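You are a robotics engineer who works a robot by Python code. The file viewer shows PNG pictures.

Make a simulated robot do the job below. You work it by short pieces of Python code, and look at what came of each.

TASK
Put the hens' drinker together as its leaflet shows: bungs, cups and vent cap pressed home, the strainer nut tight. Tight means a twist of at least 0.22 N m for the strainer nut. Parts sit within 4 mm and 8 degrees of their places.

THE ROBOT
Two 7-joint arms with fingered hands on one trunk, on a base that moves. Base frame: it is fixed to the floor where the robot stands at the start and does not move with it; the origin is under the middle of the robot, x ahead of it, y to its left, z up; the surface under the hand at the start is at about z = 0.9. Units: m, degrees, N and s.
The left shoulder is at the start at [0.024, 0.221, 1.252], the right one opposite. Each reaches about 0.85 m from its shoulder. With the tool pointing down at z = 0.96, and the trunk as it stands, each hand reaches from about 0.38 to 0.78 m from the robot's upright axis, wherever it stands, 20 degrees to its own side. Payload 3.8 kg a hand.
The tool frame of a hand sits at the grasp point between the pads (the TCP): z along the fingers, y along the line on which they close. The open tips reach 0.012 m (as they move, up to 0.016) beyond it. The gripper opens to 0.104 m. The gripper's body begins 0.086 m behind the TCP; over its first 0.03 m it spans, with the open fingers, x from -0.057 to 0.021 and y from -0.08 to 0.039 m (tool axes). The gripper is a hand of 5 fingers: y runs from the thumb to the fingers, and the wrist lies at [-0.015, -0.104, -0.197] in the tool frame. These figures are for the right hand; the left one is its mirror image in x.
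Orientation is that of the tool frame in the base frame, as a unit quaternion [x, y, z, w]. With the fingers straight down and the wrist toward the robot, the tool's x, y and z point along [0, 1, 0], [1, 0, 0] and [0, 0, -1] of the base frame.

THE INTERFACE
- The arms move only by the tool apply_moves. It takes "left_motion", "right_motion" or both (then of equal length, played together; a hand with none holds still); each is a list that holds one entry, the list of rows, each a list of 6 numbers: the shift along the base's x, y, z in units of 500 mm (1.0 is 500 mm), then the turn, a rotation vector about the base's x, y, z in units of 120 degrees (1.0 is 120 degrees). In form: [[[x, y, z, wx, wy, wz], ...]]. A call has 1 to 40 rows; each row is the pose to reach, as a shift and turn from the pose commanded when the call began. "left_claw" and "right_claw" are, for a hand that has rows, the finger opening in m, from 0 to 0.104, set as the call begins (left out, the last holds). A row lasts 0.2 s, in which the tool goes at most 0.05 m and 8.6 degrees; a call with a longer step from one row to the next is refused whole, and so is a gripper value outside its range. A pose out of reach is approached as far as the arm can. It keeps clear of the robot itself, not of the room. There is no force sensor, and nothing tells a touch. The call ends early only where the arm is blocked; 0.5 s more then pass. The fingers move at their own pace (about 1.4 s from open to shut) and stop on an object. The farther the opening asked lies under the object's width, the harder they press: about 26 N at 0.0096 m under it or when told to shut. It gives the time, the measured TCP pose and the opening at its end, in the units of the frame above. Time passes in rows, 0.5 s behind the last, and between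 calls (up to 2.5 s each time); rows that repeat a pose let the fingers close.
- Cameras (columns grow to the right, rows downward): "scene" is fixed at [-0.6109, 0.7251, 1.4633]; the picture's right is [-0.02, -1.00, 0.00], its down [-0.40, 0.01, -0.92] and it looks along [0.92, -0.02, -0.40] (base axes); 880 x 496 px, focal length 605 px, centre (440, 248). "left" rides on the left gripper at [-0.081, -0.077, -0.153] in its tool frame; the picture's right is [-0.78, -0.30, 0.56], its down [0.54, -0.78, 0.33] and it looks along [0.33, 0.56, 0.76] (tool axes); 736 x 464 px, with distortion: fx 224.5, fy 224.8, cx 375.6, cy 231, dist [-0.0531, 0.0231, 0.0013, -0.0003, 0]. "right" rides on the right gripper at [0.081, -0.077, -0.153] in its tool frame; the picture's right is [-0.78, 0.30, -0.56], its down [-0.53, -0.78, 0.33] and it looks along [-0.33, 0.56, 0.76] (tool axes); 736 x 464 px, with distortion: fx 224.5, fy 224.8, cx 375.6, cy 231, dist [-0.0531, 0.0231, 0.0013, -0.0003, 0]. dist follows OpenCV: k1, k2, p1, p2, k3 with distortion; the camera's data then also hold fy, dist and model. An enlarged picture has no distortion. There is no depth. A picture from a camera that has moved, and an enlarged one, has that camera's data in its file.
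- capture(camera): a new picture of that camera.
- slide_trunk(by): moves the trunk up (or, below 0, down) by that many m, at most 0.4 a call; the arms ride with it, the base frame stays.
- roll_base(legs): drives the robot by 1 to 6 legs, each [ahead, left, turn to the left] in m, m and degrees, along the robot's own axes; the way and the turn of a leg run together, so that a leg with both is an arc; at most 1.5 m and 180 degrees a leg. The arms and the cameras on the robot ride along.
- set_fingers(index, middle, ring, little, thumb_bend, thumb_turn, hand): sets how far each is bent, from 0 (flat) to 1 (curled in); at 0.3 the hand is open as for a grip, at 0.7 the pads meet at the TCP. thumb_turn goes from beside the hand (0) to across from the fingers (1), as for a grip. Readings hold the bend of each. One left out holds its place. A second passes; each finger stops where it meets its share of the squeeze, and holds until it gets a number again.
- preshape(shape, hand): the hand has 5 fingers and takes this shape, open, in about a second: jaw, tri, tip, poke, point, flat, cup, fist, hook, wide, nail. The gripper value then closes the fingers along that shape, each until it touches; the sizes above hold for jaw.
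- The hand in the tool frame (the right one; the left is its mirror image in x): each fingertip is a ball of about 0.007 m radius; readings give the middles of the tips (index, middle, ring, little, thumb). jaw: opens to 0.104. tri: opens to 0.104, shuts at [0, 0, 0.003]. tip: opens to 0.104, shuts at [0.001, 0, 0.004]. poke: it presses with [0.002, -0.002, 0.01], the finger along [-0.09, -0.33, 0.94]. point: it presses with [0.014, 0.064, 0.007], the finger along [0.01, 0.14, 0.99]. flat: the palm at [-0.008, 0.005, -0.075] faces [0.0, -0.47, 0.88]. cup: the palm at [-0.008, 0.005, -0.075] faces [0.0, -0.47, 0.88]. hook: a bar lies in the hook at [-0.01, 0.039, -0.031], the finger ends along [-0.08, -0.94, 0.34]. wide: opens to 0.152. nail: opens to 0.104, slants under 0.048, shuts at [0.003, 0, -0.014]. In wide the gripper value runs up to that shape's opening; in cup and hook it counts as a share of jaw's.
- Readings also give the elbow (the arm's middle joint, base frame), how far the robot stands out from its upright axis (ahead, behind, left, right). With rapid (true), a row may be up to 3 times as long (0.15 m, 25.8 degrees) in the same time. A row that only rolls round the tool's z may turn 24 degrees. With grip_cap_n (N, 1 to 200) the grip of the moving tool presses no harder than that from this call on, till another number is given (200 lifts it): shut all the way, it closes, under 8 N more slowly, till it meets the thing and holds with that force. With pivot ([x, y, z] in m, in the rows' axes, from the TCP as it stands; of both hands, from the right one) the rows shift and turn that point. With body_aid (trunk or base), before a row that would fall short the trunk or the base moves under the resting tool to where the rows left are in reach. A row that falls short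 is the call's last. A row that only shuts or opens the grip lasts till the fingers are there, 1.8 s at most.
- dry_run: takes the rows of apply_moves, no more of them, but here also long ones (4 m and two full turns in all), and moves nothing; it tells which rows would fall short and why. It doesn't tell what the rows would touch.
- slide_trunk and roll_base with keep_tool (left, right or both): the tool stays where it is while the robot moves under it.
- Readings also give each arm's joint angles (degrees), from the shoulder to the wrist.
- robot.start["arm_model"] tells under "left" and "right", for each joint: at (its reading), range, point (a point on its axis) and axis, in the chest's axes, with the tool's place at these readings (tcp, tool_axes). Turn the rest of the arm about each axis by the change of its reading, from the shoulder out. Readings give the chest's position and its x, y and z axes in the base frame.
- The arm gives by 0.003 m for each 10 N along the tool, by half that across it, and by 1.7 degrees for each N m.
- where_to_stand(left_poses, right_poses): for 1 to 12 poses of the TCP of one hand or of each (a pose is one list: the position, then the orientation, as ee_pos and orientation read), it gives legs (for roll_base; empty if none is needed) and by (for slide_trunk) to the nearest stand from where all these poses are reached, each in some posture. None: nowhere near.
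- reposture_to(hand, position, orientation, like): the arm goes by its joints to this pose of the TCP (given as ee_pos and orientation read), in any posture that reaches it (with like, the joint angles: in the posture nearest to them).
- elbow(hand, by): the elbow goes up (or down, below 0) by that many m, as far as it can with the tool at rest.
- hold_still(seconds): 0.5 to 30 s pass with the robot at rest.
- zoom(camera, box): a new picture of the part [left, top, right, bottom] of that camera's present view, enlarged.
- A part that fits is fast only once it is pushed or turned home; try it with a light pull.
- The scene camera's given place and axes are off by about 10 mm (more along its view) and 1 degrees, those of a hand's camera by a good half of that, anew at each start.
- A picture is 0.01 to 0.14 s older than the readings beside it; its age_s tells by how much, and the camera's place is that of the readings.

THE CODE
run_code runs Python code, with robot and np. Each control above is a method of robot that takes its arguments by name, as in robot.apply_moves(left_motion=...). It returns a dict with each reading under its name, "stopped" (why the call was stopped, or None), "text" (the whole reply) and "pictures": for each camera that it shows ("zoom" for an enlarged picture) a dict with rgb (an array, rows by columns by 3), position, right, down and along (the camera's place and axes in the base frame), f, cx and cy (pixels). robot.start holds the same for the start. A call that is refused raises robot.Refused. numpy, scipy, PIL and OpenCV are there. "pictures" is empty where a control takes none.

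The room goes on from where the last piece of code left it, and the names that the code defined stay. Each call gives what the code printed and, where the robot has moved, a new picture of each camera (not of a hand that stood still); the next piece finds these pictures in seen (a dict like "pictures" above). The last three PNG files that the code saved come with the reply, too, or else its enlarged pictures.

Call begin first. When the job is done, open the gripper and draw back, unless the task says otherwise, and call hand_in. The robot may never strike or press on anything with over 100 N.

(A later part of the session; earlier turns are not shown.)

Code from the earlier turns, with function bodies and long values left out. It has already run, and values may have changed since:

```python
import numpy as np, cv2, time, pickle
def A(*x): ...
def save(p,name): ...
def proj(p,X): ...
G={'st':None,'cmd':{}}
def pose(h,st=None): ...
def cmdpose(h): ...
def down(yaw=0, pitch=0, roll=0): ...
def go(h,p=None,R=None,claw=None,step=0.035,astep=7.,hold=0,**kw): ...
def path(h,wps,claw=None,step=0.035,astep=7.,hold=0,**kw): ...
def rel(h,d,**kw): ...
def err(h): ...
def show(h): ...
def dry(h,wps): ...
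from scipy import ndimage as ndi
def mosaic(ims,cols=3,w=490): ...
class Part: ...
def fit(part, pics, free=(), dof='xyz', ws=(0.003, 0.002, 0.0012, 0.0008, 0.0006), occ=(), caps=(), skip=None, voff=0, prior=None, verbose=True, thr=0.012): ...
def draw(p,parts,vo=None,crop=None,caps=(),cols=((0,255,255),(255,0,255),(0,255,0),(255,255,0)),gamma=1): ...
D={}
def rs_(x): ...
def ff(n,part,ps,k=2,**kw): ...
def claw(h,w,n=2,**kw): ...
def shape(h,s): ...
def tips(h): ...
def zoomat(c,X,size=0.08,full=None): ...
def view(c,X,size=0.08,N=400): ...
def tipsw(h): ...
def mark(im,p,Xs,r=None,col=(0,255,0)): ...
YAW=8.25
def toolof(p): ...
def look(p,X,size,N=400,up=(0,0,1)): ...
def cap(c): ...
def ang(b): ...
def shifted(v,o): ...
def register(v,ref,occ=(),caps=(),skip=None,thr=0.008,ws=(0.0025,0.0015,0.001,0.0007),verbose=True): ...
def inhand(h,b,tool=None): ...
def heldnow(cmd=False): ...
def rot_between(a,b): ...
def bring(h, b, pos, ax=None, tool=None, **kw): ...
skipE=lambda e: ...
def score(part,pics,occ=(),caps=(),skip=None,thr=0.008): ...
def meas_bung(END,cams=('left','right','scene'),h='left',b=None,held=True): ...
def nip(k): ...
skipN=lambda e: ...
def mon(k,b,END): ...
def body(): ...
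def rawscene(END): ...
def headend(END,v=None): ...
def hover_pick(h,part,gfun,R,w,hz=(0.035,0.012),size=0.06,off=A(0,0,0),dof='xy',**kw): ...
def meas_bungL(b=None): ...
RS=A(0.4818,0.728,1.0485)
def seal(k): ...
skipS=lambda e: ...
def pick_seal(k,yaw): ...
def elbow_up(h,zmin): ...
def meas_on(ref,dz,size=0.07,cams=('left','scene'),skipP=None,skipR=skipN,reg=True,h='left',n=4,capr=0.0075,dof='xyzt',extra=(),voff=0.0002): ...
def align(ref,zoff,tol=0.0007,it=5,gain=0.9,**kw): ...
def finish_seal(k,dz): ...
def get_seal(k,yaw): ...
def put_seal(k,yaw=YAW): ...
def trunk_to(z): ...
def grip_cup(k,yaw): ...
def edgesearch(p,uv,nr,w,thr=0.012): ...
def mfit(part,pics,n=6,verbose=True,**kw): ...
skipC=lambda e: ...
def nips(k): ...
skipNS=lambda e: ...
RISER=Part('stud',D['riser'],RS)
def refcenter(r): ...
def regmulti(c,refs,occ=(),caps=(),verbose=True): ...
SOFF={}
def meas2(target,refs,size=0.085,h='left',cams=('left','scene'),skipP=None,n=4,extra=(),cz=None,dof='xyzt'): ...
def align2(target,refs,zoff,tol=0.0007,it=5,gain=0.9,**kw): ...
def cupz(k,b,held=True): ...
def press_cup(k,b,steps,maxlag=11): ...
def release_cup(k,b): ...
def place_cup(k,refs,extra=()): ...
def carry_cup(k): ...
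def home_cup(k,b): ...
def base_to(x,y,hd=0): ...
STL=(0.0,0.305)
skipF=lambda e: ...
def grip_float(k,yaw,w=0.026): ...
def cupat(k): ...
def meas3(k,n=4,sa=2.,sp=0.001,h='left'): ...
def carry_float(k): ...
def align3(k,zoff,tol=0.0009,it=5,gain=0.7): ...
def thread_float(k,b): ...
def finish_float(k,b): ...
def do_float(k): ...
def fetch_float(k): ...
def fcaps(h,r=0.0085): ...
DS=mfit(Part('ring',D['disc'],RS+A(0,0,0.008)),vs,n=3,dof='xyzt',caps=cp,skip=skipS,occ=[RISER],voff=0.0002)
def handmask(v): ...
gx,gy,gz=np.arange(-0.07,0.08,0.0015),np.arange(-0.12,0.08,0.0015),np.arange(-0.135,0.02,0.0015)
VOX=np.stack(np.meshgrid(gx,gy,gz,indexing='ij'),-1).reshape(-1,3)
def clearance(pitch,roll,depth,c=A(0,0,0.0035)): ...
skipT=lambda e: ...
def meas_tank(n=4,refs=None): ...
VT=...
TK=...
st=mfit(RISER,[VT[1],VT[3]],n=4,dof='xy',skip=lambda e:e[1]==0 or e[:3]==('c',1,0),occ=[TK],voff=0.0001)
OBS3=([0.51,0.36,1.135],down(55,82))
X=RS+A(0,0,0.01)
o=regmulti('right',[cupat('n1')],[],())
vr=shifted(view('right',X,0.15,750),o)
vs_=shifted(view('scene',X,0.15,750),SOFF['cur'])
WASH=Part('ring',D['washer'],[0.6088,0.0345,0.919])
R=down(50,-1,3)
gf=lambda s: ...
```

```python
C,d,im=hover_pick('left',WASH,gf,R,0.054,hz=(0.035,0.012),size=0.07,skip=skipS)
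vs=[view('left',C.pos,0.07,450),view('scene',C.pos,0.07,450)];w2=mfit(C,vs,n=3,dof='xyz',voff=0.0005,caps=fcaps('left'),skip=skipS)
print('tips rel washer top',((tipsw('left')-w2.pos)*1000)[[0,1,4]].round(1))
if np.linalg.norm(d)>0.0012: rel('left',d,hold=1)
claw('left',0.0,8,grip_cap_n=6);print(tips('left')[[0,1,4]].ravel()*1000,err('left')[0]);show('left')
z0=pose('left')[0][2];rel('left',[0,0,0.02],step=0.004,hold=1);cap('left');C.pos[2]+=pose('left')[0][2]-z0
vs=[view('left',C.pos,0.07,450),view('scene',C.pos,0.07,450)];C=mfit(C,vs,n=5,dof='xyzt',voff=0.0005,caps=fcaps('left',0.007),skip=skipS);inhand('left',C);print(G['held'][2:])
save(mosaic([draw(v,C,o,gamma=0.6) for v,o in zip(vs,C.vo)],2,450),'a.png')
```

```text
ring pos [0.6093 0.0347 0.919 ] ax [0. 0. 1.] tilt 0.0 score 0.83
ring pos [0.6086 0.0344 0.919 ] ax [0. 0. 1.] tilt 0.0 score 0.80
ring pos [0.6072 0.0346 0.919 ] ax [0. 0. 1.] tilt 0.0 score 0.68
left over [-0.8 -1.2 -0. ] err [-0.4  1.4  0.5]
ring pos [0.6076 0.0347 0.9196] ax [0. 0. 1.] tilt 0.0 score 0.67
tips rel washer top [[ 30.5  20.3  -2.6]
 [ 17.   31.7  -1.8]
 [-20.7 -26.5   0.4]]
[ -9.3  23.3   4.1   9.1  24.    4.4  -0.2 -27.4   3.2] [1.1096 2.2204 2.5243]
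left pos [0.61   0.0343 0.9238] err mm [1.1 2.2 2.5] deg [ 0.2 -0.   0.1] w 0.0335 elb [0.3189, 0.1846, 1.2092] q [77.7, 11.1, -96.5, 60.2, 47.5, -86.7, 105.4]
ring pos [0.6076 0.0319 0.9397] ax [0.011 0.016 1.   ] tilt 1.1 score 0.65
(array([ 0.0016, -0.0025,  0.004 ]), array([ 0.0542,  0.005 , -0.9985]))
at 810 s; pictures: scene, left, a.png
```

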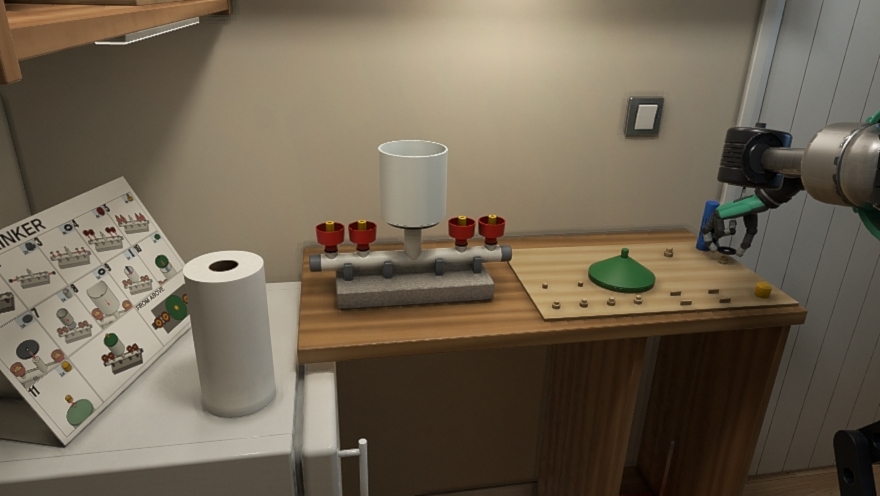

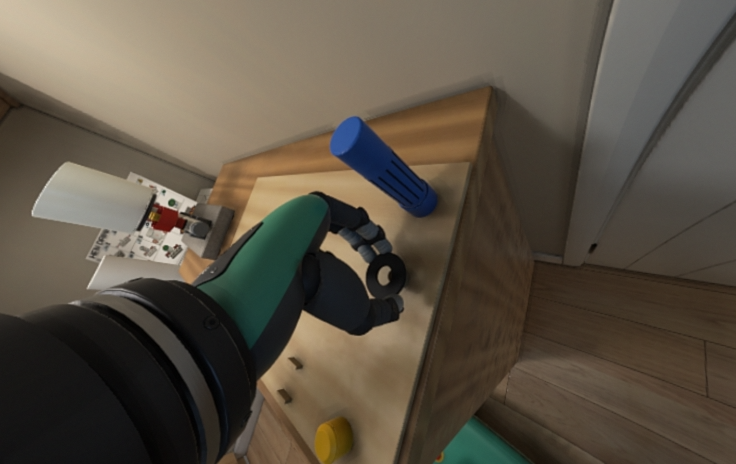

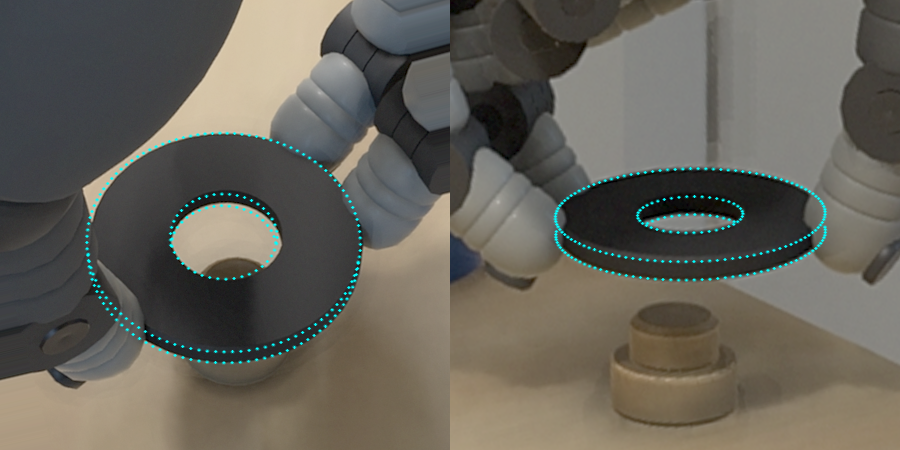

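```python
rel('left',[0,0,0.12],step=0.02);go('left',[0.50,0.12,1.12],down(YAW+10),step=0.025,astep=5)
trunk_to(1.35)
base_to(*STL);go('left',[0.52,0.48,1.17],down(YAW),step=0.025);elbow_up('left',1.36)
go('right',[0.50,0.20,1.29],down(45,80),hold=1);show('right')
SIL=[];WV=[]
for yaw in (8,30,55,80,55,8,-15,-40,-65,-88):
    go('left',[0.52,0.48,1.17],down(yaw),hold=1,astep=5)
    if G['fail']: break
    if any(abs(s[0]-yaw)<1 for s in SIL): continue
    v=view('right',pose('left')[0]+A(0,0,0.06),0.22,550);SIL.append((yaw,v,pose('left')))
    WV.append((view('right',pose('left')[0],0.07,400),pose('left')))
go('left',[0.52,0.48,1.17],down(YAW),astep=5,hold=1)
vl=view('left',pose('left')[0],0.07,450)
def totool(v,tool):
    p,R=tool;q=dict(v);Ri=R.inv();q['position']=Ri.apply(A(v['position'])-p)
    for k in('right','down','along'): q[k]=Ri.apply(v[k])
    return q
tv=[totool(vl,vl['tool'])]+[totool(v,t) for v,t in WV]
h,b_,lp,la=G['held'];p,R=pose('left');cpt=[(R.inv().apply(a-p),R.inv().apply(b-p),r) for a,b,r in fcaps('left',0.007)]
wt=mfit(Part('ring',D['washer'],lp,la),tv,n=3,dof='xyzt',voff=0.001,caps=cpt,skip=skipS);print(wt.pos*1000,wt.ax,(wt.vo*1000).round(1))
save(mosaic([draw(v,wt,o,gamma=0.6) for v,o in zip(tv,wt.vo)],5,300),'a.png')
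```

```text
base [-0.0015, 0.3038, 0.2]
right pos [0.4976 0.1983 1.2903] err mm [-2.4 -1.7  0.3] deg [-0.4  0.2 -0.1] w 0.1037 elb [0.0748, -0.117, 1.1462] q [10.3, 44.9, -17.5, 117.4, 2.1, 15.3, 50.5]
ring pos [0.0006 0.0001 0.0042] ax [ 0.01  -0.008 -1.   ] tilt 179.3 score 0.63
[0.607  0.1046 4.2294] [ 0.0097 -0.0079 -0.9999] [[ 0.   0.7 -0.2]
 [ 0.   0.5 -1. ]
 [ 0.1  0.1 -0.3]
 [ 0.6  0.2 -0.9]
 [ 0.4 -0.   0.1]
 [ 0.1 -0.1  0.2]
 [-0.4 -0.7  0.8]
 [-0.4 -0.5  0.6]
 [-0.5 -0.2  0.7]]
at 842 s; pictures: scene, right, left, a.png
```

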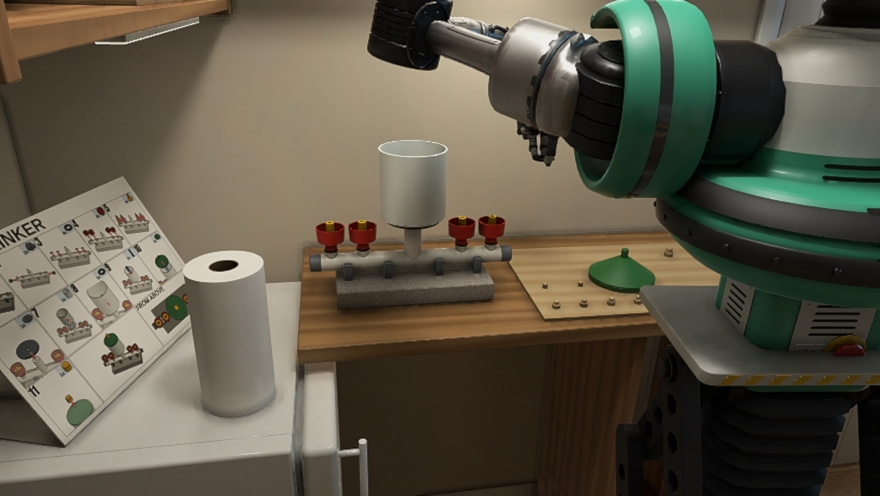

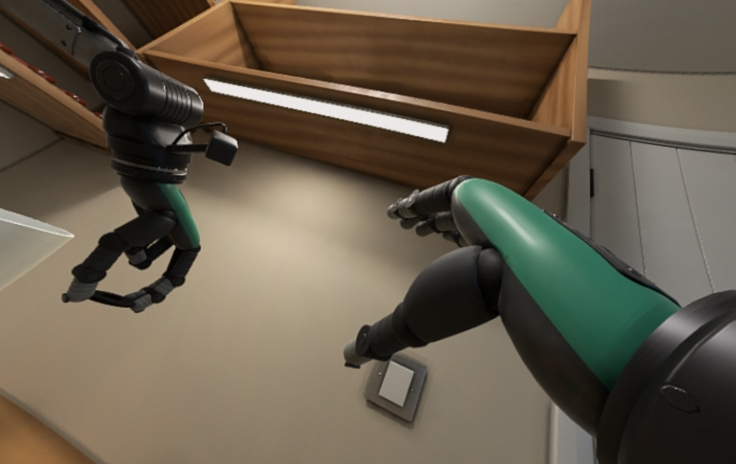

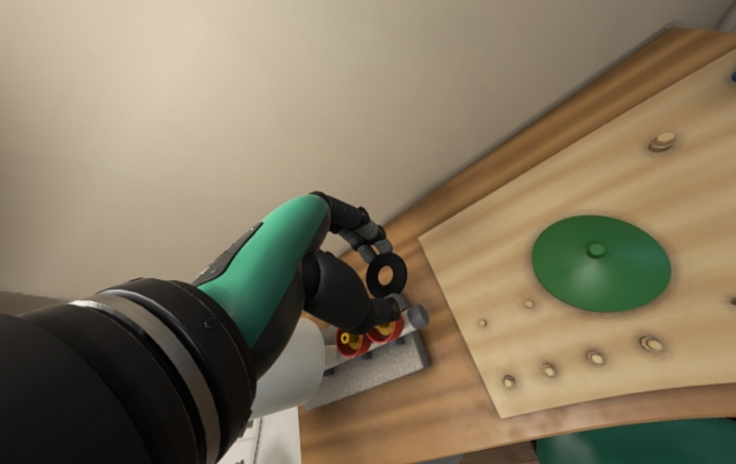

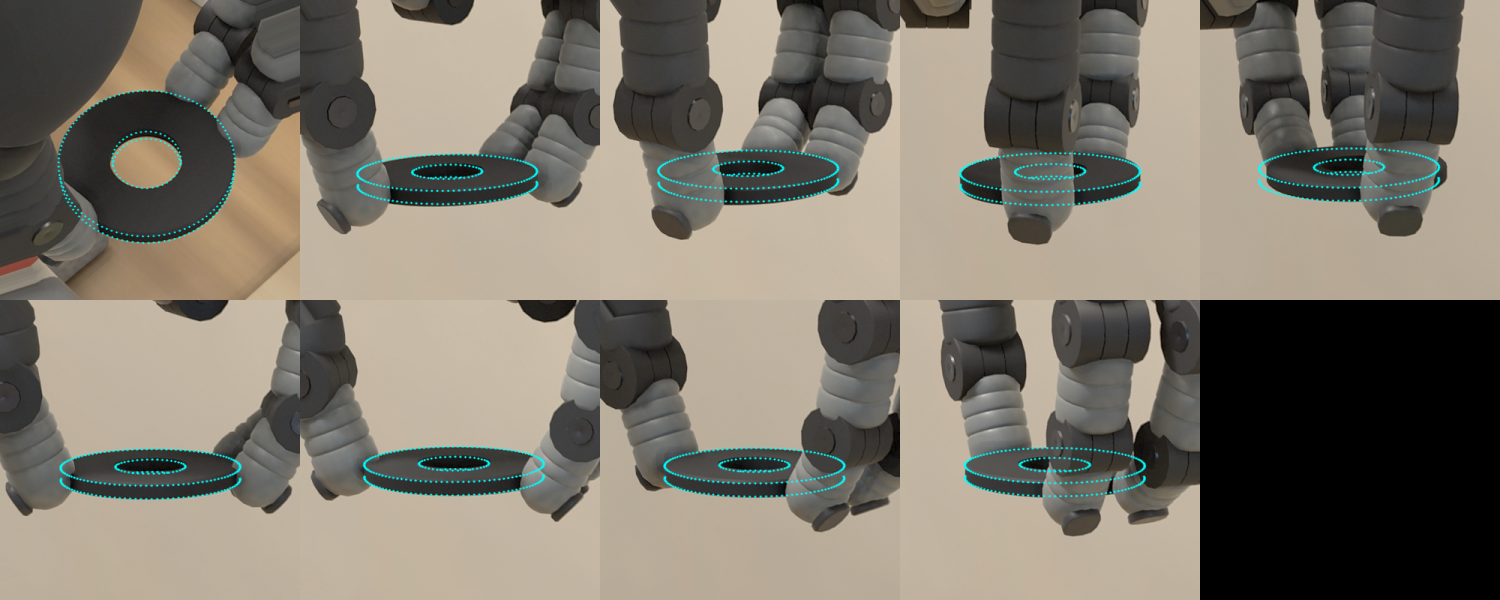

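```python
def handmask(v):
    c=cv2.GaussianBlur(v['rgb'].astype(np.float32),(0,0),0.8)
    wall=(c[...,0]>1.2*c[...,2]+2)&(c[...,0]>c[...,1])&(c[...,0]>42)
    m=(~wall).astype(np.uint8);m=cv2.morphologyEx(m,cv2.MORPH_CLOSE,np.ones((5,5),np.uint8))
    return m>0
keep=np.ones(len(VOX),bool);ms=[]
for (yaw,v,tool),o in zip(SIL,wt.vo[1:]):
    m=handmask(v);ms.append(np.repeat(m[...,None],3,2)*255);q=shifted(totool(v,tool),o)
    idx=np.where(keep)[0];uv=np.round(proj(q,VOX[idx])).astype(int);ins=(uv>=0).all(1)&(uv<550).all(1)
    k=np.ones(len(idx),bool);k[ins]=m[uv[ins,1],uv[ins,0]];keep[idx]=k
HP=VOX[keep]
def clr(pitch,roll,depth):
    Q=(down(0,pitch,roll)).apply(HP-wt.pos);m=Q[:,2]<depth;r=np.hypot(Q[m,0],Q[m,1]);i=r.argmax()
    return '%5.1f(%3.0f,%3.0f,%4.0f)'%(60-r[i]*1000,*(HP[m][i]*1000))
for depth in (0.102,0.105,0.107,0.109,0.111):
    print('top face depth',depth,'cols roll 0,2,4,6,8')
    for pt in (1,0,-1.5,-3): print('  %4.1f'%pt,' '.join(clr(pt,r,depth) for r in (0,2,4,6,8)))
save(mosaic(ms,8,190),'a.png')
```

```text
top face depth 0.102 cols roll 0,2,4,6,8
   1.0 -82.7( 80,-118,   6) -82.7( 80,-118,   8) -82.8( 80,-118,   8) -82.7( 80,-118,   8) -82.6( 80,-118,   8)
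   0.0 -82.7( 80,-118,   6) -82.8( 80,-118,   8) -82.7( 80,-118,   8) -82.7( 80,-118,   8) -82.5( 80,-118,   8)
  -1.5 -82.8( 80,-118,   8) -82.7( 80,-118,   8) -82.7( 80,-118,   8) -82.5( 80,-118,   8) -82.3( 80,-118,   8)
  -3.0 -82.7( 80,-118,   8) -82.6( 80,-118,   8) -82.5( 80,-118,   8) -82.3( 80,-118,   8) -82.1( 80,-118,   8)
top face depth 0.105 cols roll 0,2,4,6,8
   1.0 -82.7( 80,-118,   6) -82.7( 80,-118,   8) -82.8( 80,-118,   8) -82.7( 80,-118,   8) -82.6( 80,-118,   8)
   0.0 -82.7( 80,-118,   6) -82.8( 80,-118,   8) -82.7( 80,-118,   8) -82.7( 80,-118,   8) -82.5( 80,-118,   8)
  -1.5 -82.8( 80,-118,   8) -82.7( 80,-118,   8) -82.7( 80,-118,   8) -82.5( 80,-118,   8) -82.3( 80,-118,   8)
  -3.0 -82.7( 80,-118,   8) -82.6( 80,-118,   8) -82.5( 80,-118,   8) -82.3( 80,-118,   8) -82.1( 80,-118,   8)
top face depth 0.107 cols roll 0,2,4,6,8
   1.0 -82.7( 80,-118,   6) -82.7( 80,-118,   8) -82.8( 80,-118,   8) -82.7( 80,-118,   8) -82.6( 80,-118,   8)
   0.0 -82.7( 80,-118,   6) -82.8( 80,-118,   8) -82.7( 80,-118,   8) -82.7( 80,-118,   8) -82.5( 80,-118,   8)
  -1.5 -82.8( 80,-118,   8) -82.7( 80,-118,   8) -82.7( 80,-118,   8) -82.5( 80,-118,   8) -82.3( 80,-118,   8)
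  -3.0 -82.7( 80,-118,   8) -82.6( 80,-118,   8) -82.5( 80,-118,   8) -82.3( 80,-118,   8) -82.1( 80,-118,   8)
top face depth 0.109 cols roll 0,2,4,6,8
   1.0 -82.7( 80,-118,   6) -82.7( 80,-118,   8) -82.8( 80,-118,   8) -82.7( 80,-118,   8) -82.6( 80,-118,   8)
   0.0 -82.7( 80,-118,   6) -82.8( 80,-118,   8) -82.7( 80,-118,   8) -82.7( 80,-118,   8) -82.5( 80,-118,   8)
  -1.5 -82.8( 80,-118,   8) -82.7( 80,-118,   8) -82.7( 80,-118,   8) -82.5( 80,-118,   8) -82.3( 80,-118,   8)
  -3.0 -82.7( 80,-118,   8) -82.6( 80,-118,   8) -82.5( 80,-118,   8) -82.3( 80,-118,   8) -82.1( 80,-118,   8)
top face depth 0.111 cols roll 0,2,4,6,8
   1.0 -82.7( 80,-118,   6) -82.7( 80,-118,   8) -82.8( 80,-118,   8) -82.7( 80,-118,   8) -82.6( 80,-118,   8)
   0.0 -82.7( 80,-118,   6) -82.8( 80,-118,   8) -82.7( 80,-118,   8) -82.7( 80,-118,   8) -82.5( 80,-118,   8)
  -1.5 -82.8( 80,-118,   8) -82.7( 80,-118,   8) -82.7( 80,-118,   8) -82.5( 80,-118,   8) -82.3( 80,-118,   8)
  -3.0 -82.7( 80,-118,   8) -82.6( 80,-118,   8) -82.5( 80,-118,   8) -82.3( 80,-118,   8) -82.1( 80,-118,   8)
at 842 s; pictures: a.png
```

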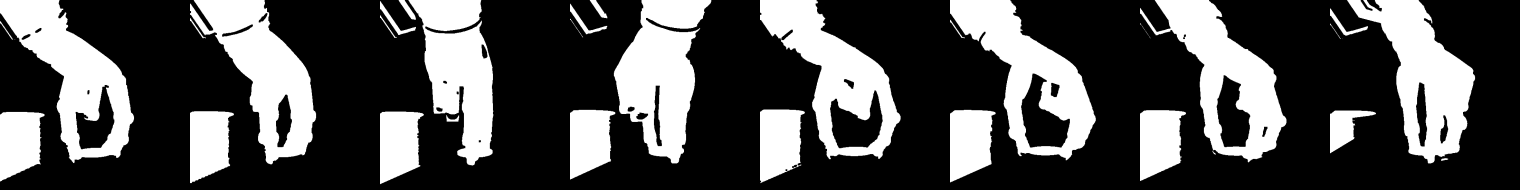

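```python
K3=keep.reshape(len(gx),len(gy),len(gz));lab,nl=ndi.label(K3);sz=np.bincount(lab.ravel())[1:]
big=[i+1 for i in range(nl) if sz[i]>50 and np.hypot(*VOX[(lab==i+1).ravel()][:,:2].T).min()<0.06];print(nl,[sz[i-1] for i in big])
HP=VOX[np.isin(lab,big).ravel()]
for depth in (0.102,0.105,0.107,0.109,0.111):
    print('top face depth',depth,'cols roll 0,2,4,6,8')
    for pt in (1,0,-1.5,-3): print('  %4.1f'%pt,' '.join(clr(pt,r,depth) for r in (0,2,4,6,8)))
```

```text
59 [np.int64(94654), np.int64(3589), np.int64(130), np.int64(100), np.int64(107)]
top face depth 0.102 cols roll 0,2,4,6,8
   1.0   1.5( 52,-27, -97)   3.3( 17, 56, -34)   3.6( 17, 56, -34)   3.7(  2, 57, -30)   3.6(  2, 57, -30)
   0.0   1.8( 56, 18, -82)   2.6( 17, 56, -34)   2.9( 17, 56, -34)   3.0(  2, 57, -33)   3.0(  2, 57, -33)
  -1.5   1.1( 56, 18, -82)   1.6( 17, 56, -34)   2.0( 17, 56, -34)   2.1(  7, 57, -34)   2.0(  2, 57, -33)
  -3.0   0.2( 56, 18, -82)   0.7( 17, 56, -34)   1.0( 17, 56, -34)   1.1(  7, 57, -34)   1.1(  2, 57, -33)
top face depth 0.105 cols roll 0,2,4,6,8
   1.0  -0.8( 25,-54,-100)   0.5( 25,-54,-100)   1.9( 17,-55,-100)   1.7(  2,-55,-102)   1.0(  2,-55,-102)
   0.0   0.9( 25,-54,-100)   2.6( 17, 56, -34)   2.9( 17, 56, -34)   3.0(  2, 57, -33)   3.0(  2, 57, -33)
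  -1.5   1.1( 56, 18, -82)   1.6( 17, 56, -34)   2.0( 17, 56, -34)   2.1(  7, 57, -34)   2.0(  2, 57, -33)
  -3.0   0.2( 56, 18, -82)   0.7( 17, 56, -34)   1.0( 17, 56, -34)   1.1(  7, 57, -34)   1.1(  2, 57, -33)
top face depth 0.107 cols roll 0,2,4,6,8
   1.0  -5.5( 29,-57,-103)  -1.8( 17,-58,-102)  -1.1( 17,-58,-102)  -0.7( 17,-58,-102)  -1.3( -1,-57,-105)
   0.0  -1.9( 40,-48,-102)   0.0( 17,-58,-102)   1.1( 14,-58,-102)   1.4( 13,-58,-102)   1.3( 13,-58,-102)
  -1.5   1.1( 56, 18, -82)   1.6( 17, 56, -34)   2.0( 17, 56, -34)   2.1(  7, 57, -34)   2.0(  2, 57, -33)
  -3.0   0.2( 56, 18, -82)   0.7( 17, 56, -34)   1.0( 17, 56, -34)   1.1(  7, 57, -34)   1.1(  2, 57, -33)
top face depth 0.109 cols roll 0,2,4,6,8
   1.0  -6.5( 37,-54,-105)  -4.7( 23,-60,-105)  -2.6( 29,-57,-103)  -2.3( -2,-58,-106)  -3.6(  2,-60,-106)
   0.0  -3.8( 29,-57,-103)  -2.2( 29,-57,-103)  -0.1( 22,-58,-103)   0.8(  4,-58,-105)   0.1(  4,-58,-105)
  -1.5  -0.8( 40,-49,-103)   1.6( 17, 56, -34)   2.0( 17, 56, -34)   2.1(  7, 57, -34)   2.0(  2, 57, -33)
  -3.0   0.2( 56, 18, -82)   0.7( 17, 56, -34)   1.0( 17, 56, -34)   1.1(  7, 57, -34)   1.1(  2, 57, -33)
top face depth 0.111 cols roll 0,2,4,6,8
   1.0  -7.4( 38,-54,-106)  -5.7( 26,-60,-106)  -3.7( 23,-60,-106)  -4.2(  4,-61,-108)  -5.8( -5,-60,-109)
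   0.0  -5.8( 38,-54,-106)  -3.0( 28,-58,-105)  -1.9( 23,-60,-105)  -1.7(  8,-61,-106)  -2.5( -1,-60,-108)
  -1.5  -2.5( 37,-54,-105)   0.4( 29,-57,-103)   1.9( 29,-57,-103)   2.1(  7, 57, -34)   1.3( -2,-58,-106)
  -3.0   0.2( 56, 18, -82)   0.7( 17, 56, -34)   1.0( 17, 56, -34)   1.1(  7, 57, -34)   1.1(  2, 57, -33)
at 842 s; pictures: none, as the robot has not moved
```

```python
G['held']=('left',Part('ring',D['washer'],[0,0,0]),wt.pos-wt.vo[0],wt.ax)
RW=down(YAW,-1,4);ST=A(0.4817,0.7283,1.0485);STUD=Part('stud',D['riser'],ST)
go('left',[0.50,0.52,1.25],RW,step=0.025)
bring('left',heldnow(),A(ST[0],ST[1],1.24),step=0.02);elbow_up('left',1.40)
bring('left',heldnow(),A(ST[0],ST[1],1.205),step=0.008);show('left');print(G['st']['chest position'])
skipRim=lambda e:not(e[0]=='c' and e[1]==1 and e[2]==1)
def regtank(c,occ=(),caps=(),cups=True):
    M=np.eye(3)*0.5;g=np.zeros(3)
    v=view(c,TK.pos+A(0,0,0.129),0.15,700)
    q=mfit(TK,[v],n=3,dof='xyz',sp=0.0007,occ=occ,caps=caps,skip=skipRim,verbose=False);o=TK.pos-q.pos
    G['rimv']=draw(v,q,gamma=0.8)
    print('  rim',c,(o*1000).round(2),'score %.2f n %d'%(q.score,q.q[0]))
    return o
cp=fcaps('left',0.008);b=heldnow()
o1=regtank('left',[b],cp);o2=regmulti('left',[cupat('n2'),cupat('n1')],[b,TK],cp)
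os_=regtank('scene',[b],cp);print('scene off',SOFF['cur']*1000)
orr=regmulti('right',[cupat('n1'),cupat('n2')],[],cp);
vs=[shifted(view('left',b.pos,0.07,450),o1),shifted(view('scene',b.pos,0.07,450),os_),shifted(view('right',b.pos,0.07,450),orr)]
b=mfit(b,vs[:2],n=4,dof='xyzt',voff=0.0002,caps=fcaps('left',0.007),skip=skipS);print((b.pos-ST)*1000,b.vo*1000)
tp,tR=vs[0]['tool'];print('in tool',tR.inv().apply(b.pos-tp)*1000,tR.inv().apply(b.ax))
vst=shifted(view('left',ST+A(0,0,0.03),0.04,400),o1);st=mfit(STUD,[vst],n=4,dof='xy',skip=lambda e:e[1]==0 or e[:3]==('c',1,0),occ=[TK,b],caps=cp);print('stud seen',(st.pos-ST)*1000)
save(mosaic([draw(v,b,gamma=0.6) for v in vs]+[draw(vst,st)],4,380),'a.png')
```

```text
left pos [0.4825 0.7268 1.2106] err mm [ 0.  -0.7  1.2] deg [0.1 0.1 0. ] w 0.0326 elb [0.069, 0.8136, 1.3865] q [132.6, 81.2, -126.9, 105.8, 74.3, -64.9, 34.1]
[-0.0293, 0.3043, 1.3552]
  rim left [-0.93 -0.34  1.12] score 0.70 n 147
  reg left [-0.48 -0.46  0.  ] ['cup [-0.4 -0.4 -0.5] n325 0.98', 'cup [-0.4 -0.5 -0.3] n299 0.96']
  rim scene [-2.41 -0.07  1.14] score 0.75 n 199
scene off [-0.0497 -0.0543 -0.1343]
  reg right [0. 0. 0.] []
ring pos [0.4801 0.7266 1.2073] ax [ 0.013 -0.059  0.998] tilt 3.4 score 0.70
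[ -1.6066  -1.6685 158.779 ] [[ 0.0144 -0.0624  0.0416]
 [-0.0144  0.0624 -0.0416]]
in tool [-0.017  -1.6459  2.8626] [ 0.0127 -0.0167 -0.9998]
stud pos [0.4814 0.7279 1.0485] ax [0. 0. 1.] tilt 0.0 score 0.51
stud seen [-0.345  -0.3764  0.    ]
at 849 s; pictures: scene, left, a.png
```

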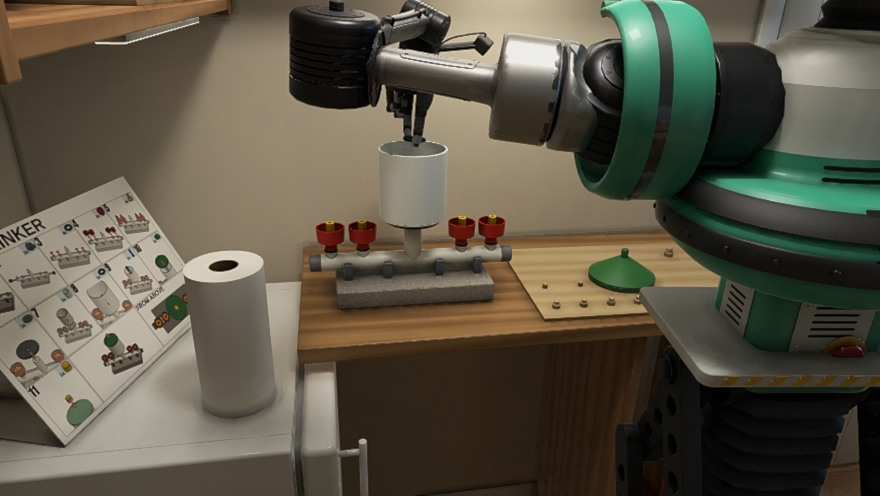

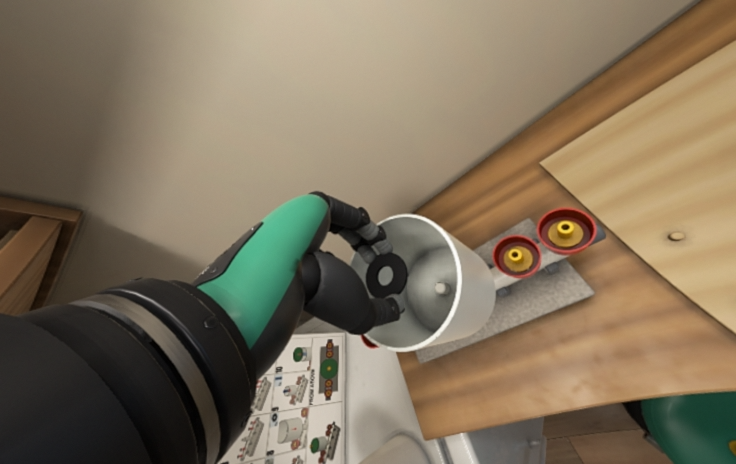

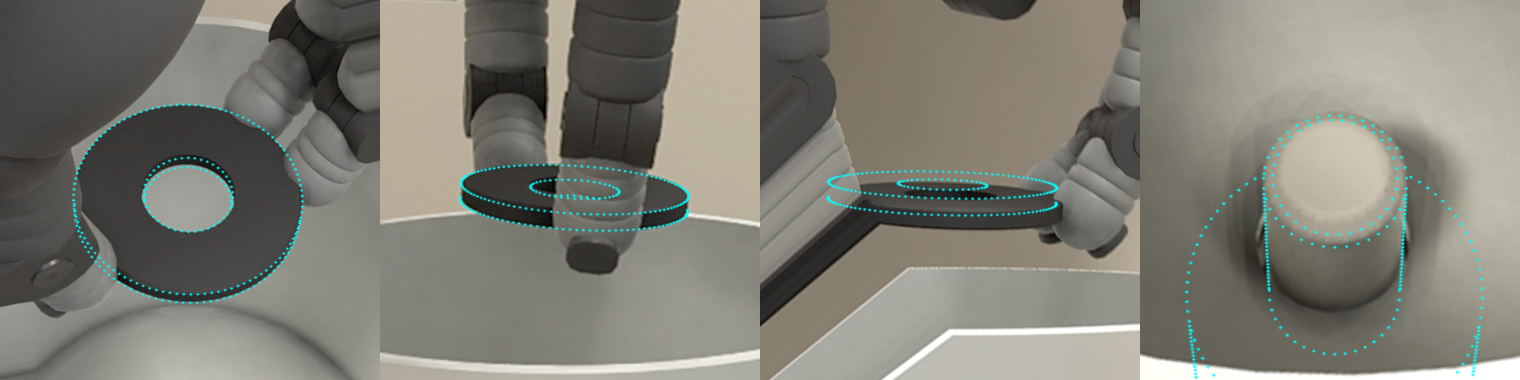

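```python
OBS4=([0.50,0.38,1.31],down(65,78))
print(dry('right',[OBS4]).split('\n')[0]);go('right',*OBS4,hold=2);show('right')
def rimreg(c,occ=(),caps=(),dof3=False):
    v=view(c,TK.pos+A(0,0,0.120),0.15,750);best=None
    sk=lambda e:not((e[0]=='c' and e[1]==1 and e[2]==1) or (e[0]=='s' and e[1]==1 and c!='left'))
    for ws in [(0.003,0.002,0.0012,0.0008,0.0006),(0.0015,0.001,0.0006)]:
        q=fit(TK,[v],dof='',voff=0.003 if c=='left' else 0.0007,occ=occ,caps=caps,skip=sk,thr=0.008,ws=ws,verbose=False)
        if best is None or q.q[0]*q.q[2]>best.q[0]*best.q[2]: best=q
    o=best.vo[0];print('  rim',c,(o*1000).round(2),'n %d med %.2f inl %.2f'%best.q);G['rim'+c]=draw(v,TK,o,gamma=0.8)
    return o
cp=fcaps('left',0.008);b=heldnow()
OO={c:rimreg(c,[b],cp) for c in ('left','scene','right')}
vs={c:shifted(view(c,b.pos,0.07,450),OO[c]) for c in OO}
for cs in (('scene','right'),('left','scene'),('left','right'),('left','scene','right')):
    q=mfit(b,[vs[c] for c in cs],n=3,dof='xyzt',caps=fcaps('left',0.007),skip=skipS,verbose=False);tp,tR=vs['left']['tool']
    print(cs,((q.pos-ST)*1000).round(2),'%.2f'%q.score,'in tool',(tR.inv().apply(q.pos-tp)*1000).round(2))
save(mosaic([draw(v,q,gamma=0.6) for v in vs.values()]+[G['rim'+c] for c in OO],3,450),'a.png')
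```

```text
every row is in reach
right pos [0.502  0.3772 1.3101] err mm [ 2.  -2.8  0.1] deg [ 0.   0.3 -0.2] w 0.1037 elb [0.1987, -0.0508, 1.177] q [42.4, 32.3, -48.7, 102.3, -1.8, 16.4, 60.1]
  rim left [-0.53 -0.08  0.93] n 148 med 0.11 inl 0.69
  rim scene [0.21 0.03 0.51] n 259 med 0.07 inl 0.79
  rim right [-1.07  0.36  0.35] n 279 med 0.12 inl 0.68
('scene', 'right') [ -1.54  -1.92 159.27] 0.69 in tool [-0.07 -1.91  2.52]
('left', 'scene') [ -1.33  -1.76 158.95] 0.69 in tool [ 0.03 -1.67  2.84]
('left', 'right') [ -1.4   -1.83 159.25] 0.70 in tool [-0.01 -1.76  2.54]
('left', 'scene', 'right') [ -1.41  -1.84 159.26] 0.68 in tool [-0.01 -1.77  2.53]
at 851 s; pictures: scene, right, a.png
```

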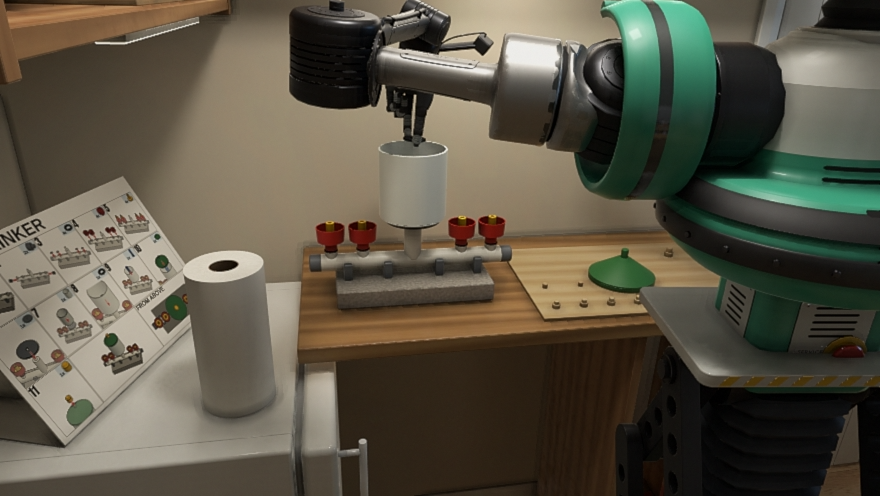

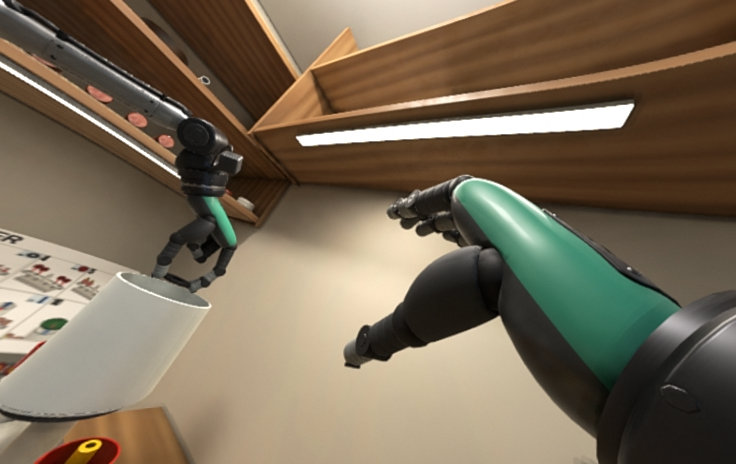

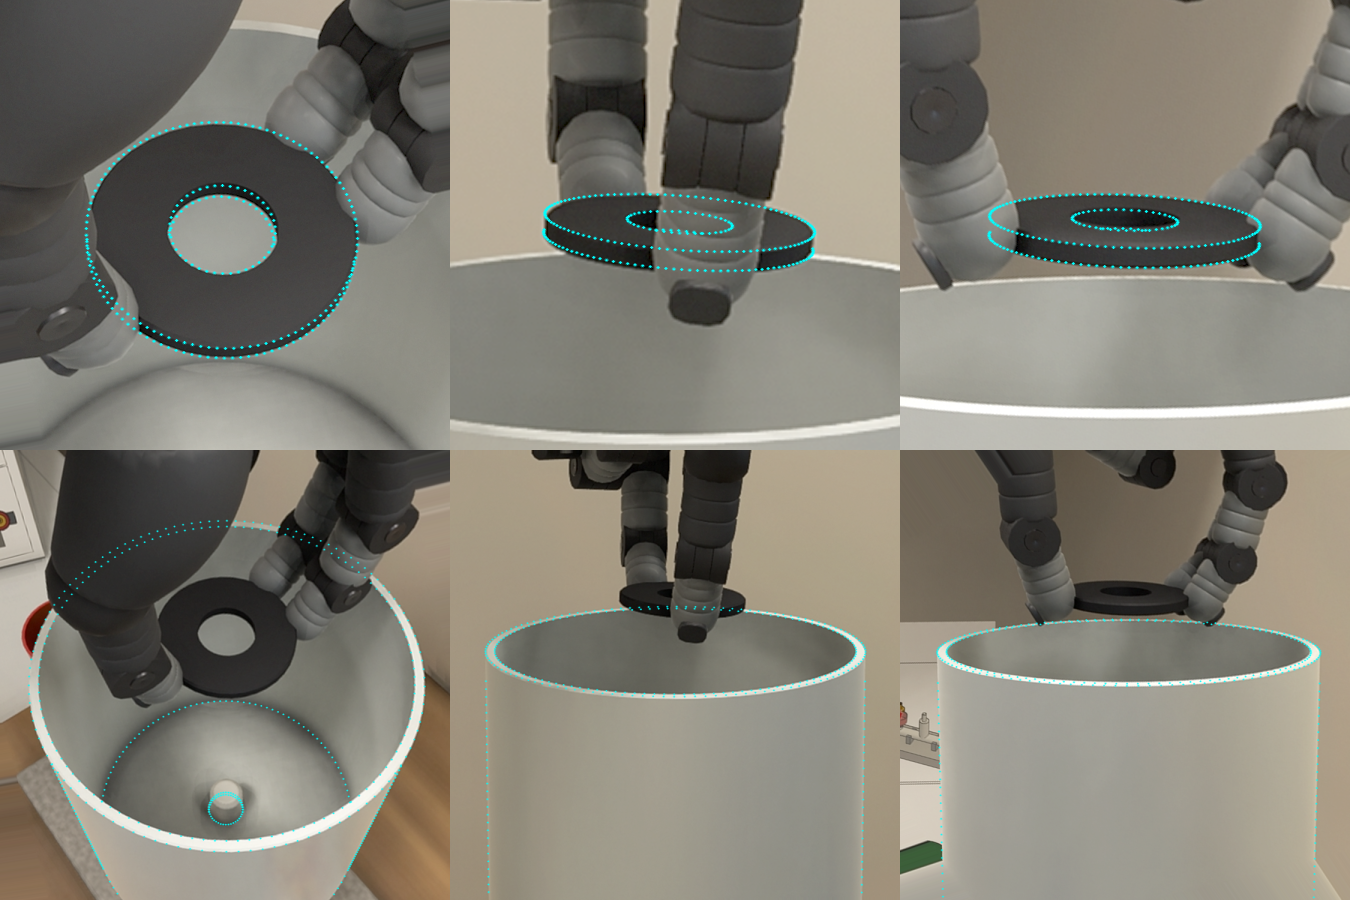

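```python
import inspect
print(D)
print(pose('left')[0], cmdpose('left')[0])
```

```text
{'float': {'R': 0.017, 't': 0.007, 'r': 0.0074, 'h': 0.0335, 'ri': 0.0037}, 'cup': {'rs': np.float64(0.01177780542272246), 'hs': np.float64(0.016568582104629748), 'R': 0.027, 'Rb': np.float64(0.02533742430118055), 'h': np.float64(0.043623973209646914), 'Ri': 0.025, 'rp': np.float64(0.0028495179916663113), 'hp': np.float64(0.036656079116664304)}, 'seal': {'R': 0.013, 't': 0.003, 'ri': 0.0067}, 'nip': {'R': 0.012, 'hb': 0.008, 'r': 0.006, 'h': 0.016, 'c': 0.001}, 'riser': {'R': 0.017, 'hb': 0.06, 'r': 0.0075, 'h': 0.034, 'c': 0.001}, 'washer': {'R': 0.021, 't': 0.003, 'ri': 0.008199999999999999}, 'disc': {'R': 0.052, 't': 0.008, 'ri': 0.008199999999999999}, 'bung': {'R': 0.017, 'l': 0.0217, 'r': 0.009300000000000001, 'lp': 0.014, 'c': 0.002}, 'cap': {'R': 0.014, 't': 0.02, 'r': 0.01, 'h': 0.024}, 'nut': {'R': 0.017, 't': 0.021, 'r': 0.015, 'h': 0.115, 'c': 0.0015}, 'tank': {'R': 0.0631, 't': 0.003, 'ri': 0.008199999999999999, 'h': 0.12940000000000002, 'Ri': 0.06005}, 'lid': {'R': 0.0675, 't': 0.0125, 'rc': 0.0075, 'hc': 0.05, 'r': 0.0074, 'h': 0.068, 'c': 0.001}, 'end': {'R': 0.017, 'l': 0.006, 'ri': 0.010199999999999999}}
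[0.4824 0.7264 1.2109] [0.4825 0.7275 1.2094]
at 851 s; pictures: none, as the robot has not moved
```

```python
G['held']=('left',Part('ring',D['washer'],[0,0,0]),A(0,-0.0018,0.00255),A(0.012,-0.015,-1))
WOFF=A(0,-0.0018,0.00255)
def wmeas(show_=True):
    cap('left');b=heldnow()
    o=rimreg('left',[b],fcaps('left',0.008))
    p,R=pose('left')
    print('TCP',p.round(4),'err',err('left')[0].round(1),err('left')[1].round(1))
    return o,p,R,b
o,p,R,b=wmeas()
print(b.pos-ST, o)
cap('right');cap('scene')
v1=view('right',A(0.482,0.728,1.18),0.25,600);v2=view('scene',A(0.482,0.728,1.18),0.35,600)
mosaic([G['rimleft'],draw(v1,[TK,b]),draw(v2,[])],3,600)
```

```text
rim left [-0.53 -0.08  0.94] n 148 med 0.11 inl 0.69
TCP [0.4824 0.7264 1.2109] err [-0.1 -1.1  1.5] [0. 0. 0.]
[-0.0012 -0.002   0.1599] [-0.0005 -0.0001  0.0009]
at 851 s; pictures: 1915_zoom.png, 1919_zoom.png, 1921_zoom.png
```

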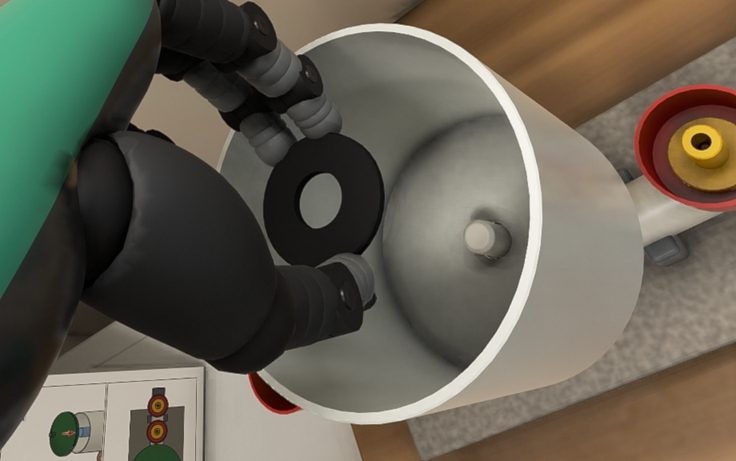

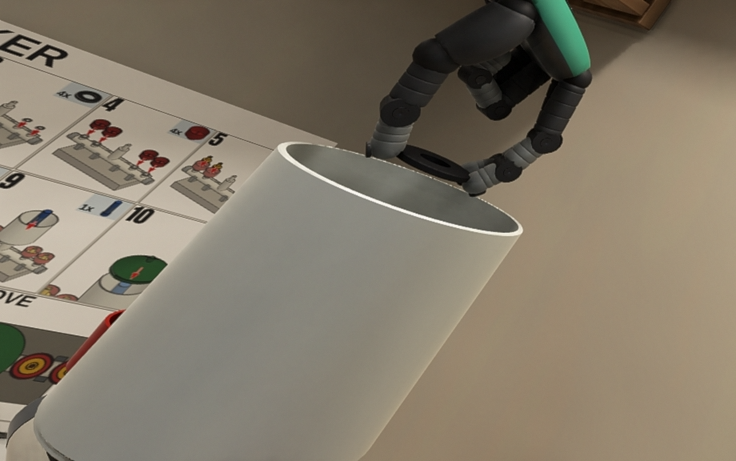

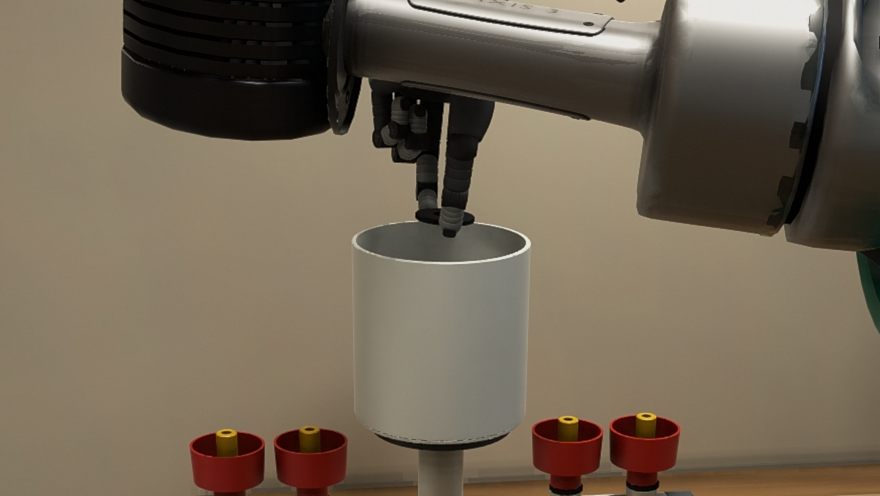

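```python
v=view('left',TK.pos+A(0,0,0.120),0.15,750)
vs=shifted(v,A(0.001,0,0));print(vs['position']-v['position'], vs['tool'][0]-v['tool'][0])
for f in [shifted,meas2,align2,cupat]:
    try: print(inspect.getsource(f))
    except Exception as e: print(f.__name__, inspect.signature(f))
print(b.pos, b.ax if hasattr(b,'ax') else b.__dict__.keys())
# numeric check of sign: which of +o / -o gives zero residual
for s in (1,-1):
    q=fit(TK,[shifted(v,s*o)],dof='',voff=0.003,occ=[b],caps=fcaps('left',0.008),skip=lambda e:not(e[0]=='c' and e[1]==1 and e[2]==1),thr=0.008,ws=(0.003,0.002,0.0012,0.0008,0.0006),verbose=False)
    print(s,q.vo[0]*1000)
print([k for k in G.keys()])
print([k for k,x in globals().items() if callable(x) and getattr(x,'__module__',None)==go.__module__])
```

```text
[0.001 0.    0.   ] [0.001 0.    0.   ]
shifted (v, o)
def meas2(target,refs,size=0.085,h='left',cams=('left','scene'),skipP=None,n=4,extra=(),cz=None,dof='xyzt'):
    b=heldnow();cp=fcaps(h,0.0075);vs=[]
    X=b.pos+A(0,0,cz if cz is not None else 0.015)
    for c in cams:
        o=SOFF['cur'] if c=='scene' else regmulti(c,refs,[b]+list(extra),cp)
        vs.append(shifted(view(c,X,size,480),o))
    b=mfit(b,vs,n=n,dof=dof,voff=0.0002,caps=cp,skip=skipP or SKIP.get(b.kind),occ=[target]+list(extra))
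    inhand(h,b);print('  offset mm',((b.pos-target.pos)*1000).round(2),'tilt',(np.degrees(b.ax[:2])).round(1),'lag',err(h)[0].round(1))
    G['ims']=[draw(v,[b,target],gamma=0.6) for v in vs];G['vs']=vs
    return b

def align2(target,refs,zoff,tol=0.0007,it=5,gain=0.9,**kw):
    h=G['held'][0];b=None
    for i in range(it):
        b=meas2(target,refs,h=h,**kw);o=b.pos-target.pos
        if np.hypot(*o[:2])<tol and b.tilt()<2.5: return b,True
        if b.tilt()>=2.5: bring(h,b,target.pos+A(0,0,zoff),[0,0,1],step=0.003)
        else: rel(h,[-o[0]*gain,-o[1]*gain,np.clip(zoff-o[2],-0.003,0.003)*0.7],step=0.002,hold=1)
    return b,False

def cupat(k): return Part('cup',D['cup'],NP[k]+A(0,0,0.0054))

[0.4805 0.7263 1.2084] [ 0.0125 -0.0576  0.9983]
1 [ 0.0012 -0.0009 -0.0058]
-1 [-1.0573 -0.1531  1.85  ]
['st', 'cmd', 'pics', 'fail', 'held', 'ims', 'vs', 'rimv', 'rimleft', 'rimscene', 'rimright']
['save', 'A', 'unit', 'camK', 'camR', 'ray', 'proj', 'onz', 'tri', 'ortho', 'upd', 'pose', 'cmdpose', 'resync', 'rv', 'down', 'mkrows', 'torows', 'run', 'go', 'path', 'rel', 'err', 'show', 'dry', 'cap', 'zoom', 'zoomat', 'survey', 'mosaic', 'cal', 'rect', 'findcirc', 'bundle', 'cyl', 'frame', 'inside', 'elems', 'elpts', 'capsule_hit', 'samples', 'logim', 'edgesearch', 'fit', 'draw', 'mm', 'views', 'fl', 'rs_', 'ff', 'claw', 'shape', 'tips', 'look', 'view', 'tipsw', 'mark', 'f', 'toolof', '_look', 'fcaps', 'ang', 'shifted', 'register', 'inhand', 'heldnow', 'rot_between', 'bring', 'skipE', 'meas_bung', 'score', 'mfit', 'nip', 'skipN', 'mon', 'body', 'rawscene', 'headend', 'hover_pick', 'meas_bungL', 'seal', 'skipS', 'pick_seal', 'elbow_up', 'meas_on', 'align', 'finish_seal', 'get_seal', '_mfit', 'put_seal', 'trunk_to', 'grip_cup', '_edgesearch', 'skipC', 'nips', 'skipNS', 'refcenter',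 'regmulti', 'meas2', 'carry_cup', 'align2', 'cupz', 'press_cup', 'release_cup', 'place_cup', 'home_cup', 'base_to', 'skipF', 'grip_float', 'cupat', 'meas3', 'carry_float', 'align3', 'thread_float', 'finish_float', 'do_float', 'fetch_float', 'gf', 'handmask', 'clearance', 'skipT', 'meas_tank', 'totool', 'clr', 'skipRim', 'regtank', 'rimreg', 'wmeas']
at 851 s; pictures: 1923_zoom.png
```

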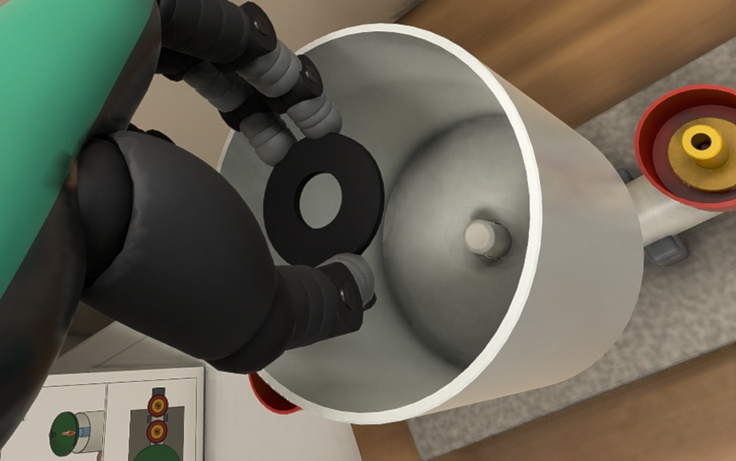

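```python
STUDXY=ST[:2]+A(-0.0003,-0.0004)
def wpos():
    cap('left');b=heldnow()
    o=rimreg('left',[b],fcaps('left',0.008))
    w=b.pos+o
    print('washer top rel stud (mm)',((w[:2]-STUDXY)*1000).round(2),'z %.4f'%w[2],'err',err('left')[0].round(1),err('left')[1].round(1))
    return w,o,b
def sidepics(z=1.15):
    cap('right');cap('scene')
    v1=view('right',A(0.482,0.728,z),0.25,600);v2=view('scene',A(0.482,0.728,z),0.3,600)
    return [draw(v1,[]),draw(v2,[])]
rel('left',[0.0013,0.0016,0],hold=1)
rel('left',[0,0,-0.045],step=0.01,hold=1)
w,o,b=wpos()
save(mosaic([G['rimleft']]+sidepics(),3,600),'a')
```

```text
rim left [-1.73  0.37 -0.35] n 155 med 0.09 inl 0.65
washer top rel stud (mm) [0.41 1.28] z 1.1604 err [ 1.6 -0.2 -1.1] [0.1 0.1 0. ]
Traceback (most recent call last):
  File "code108", line 15, in <module>
    save(mosaic([G['rimleft']]+sidepics(),3,600),'a')
    ~~~~^^^^^^^^^^^^^^^^^^^^^^^^^^^^^^^^^^^^^^^^^^^^^
ValueError: unknown file extension:
at 853 s; pictures: scene, left, 1928_zoom.png, 1932_zoom.png, 1934_zoom.png
```

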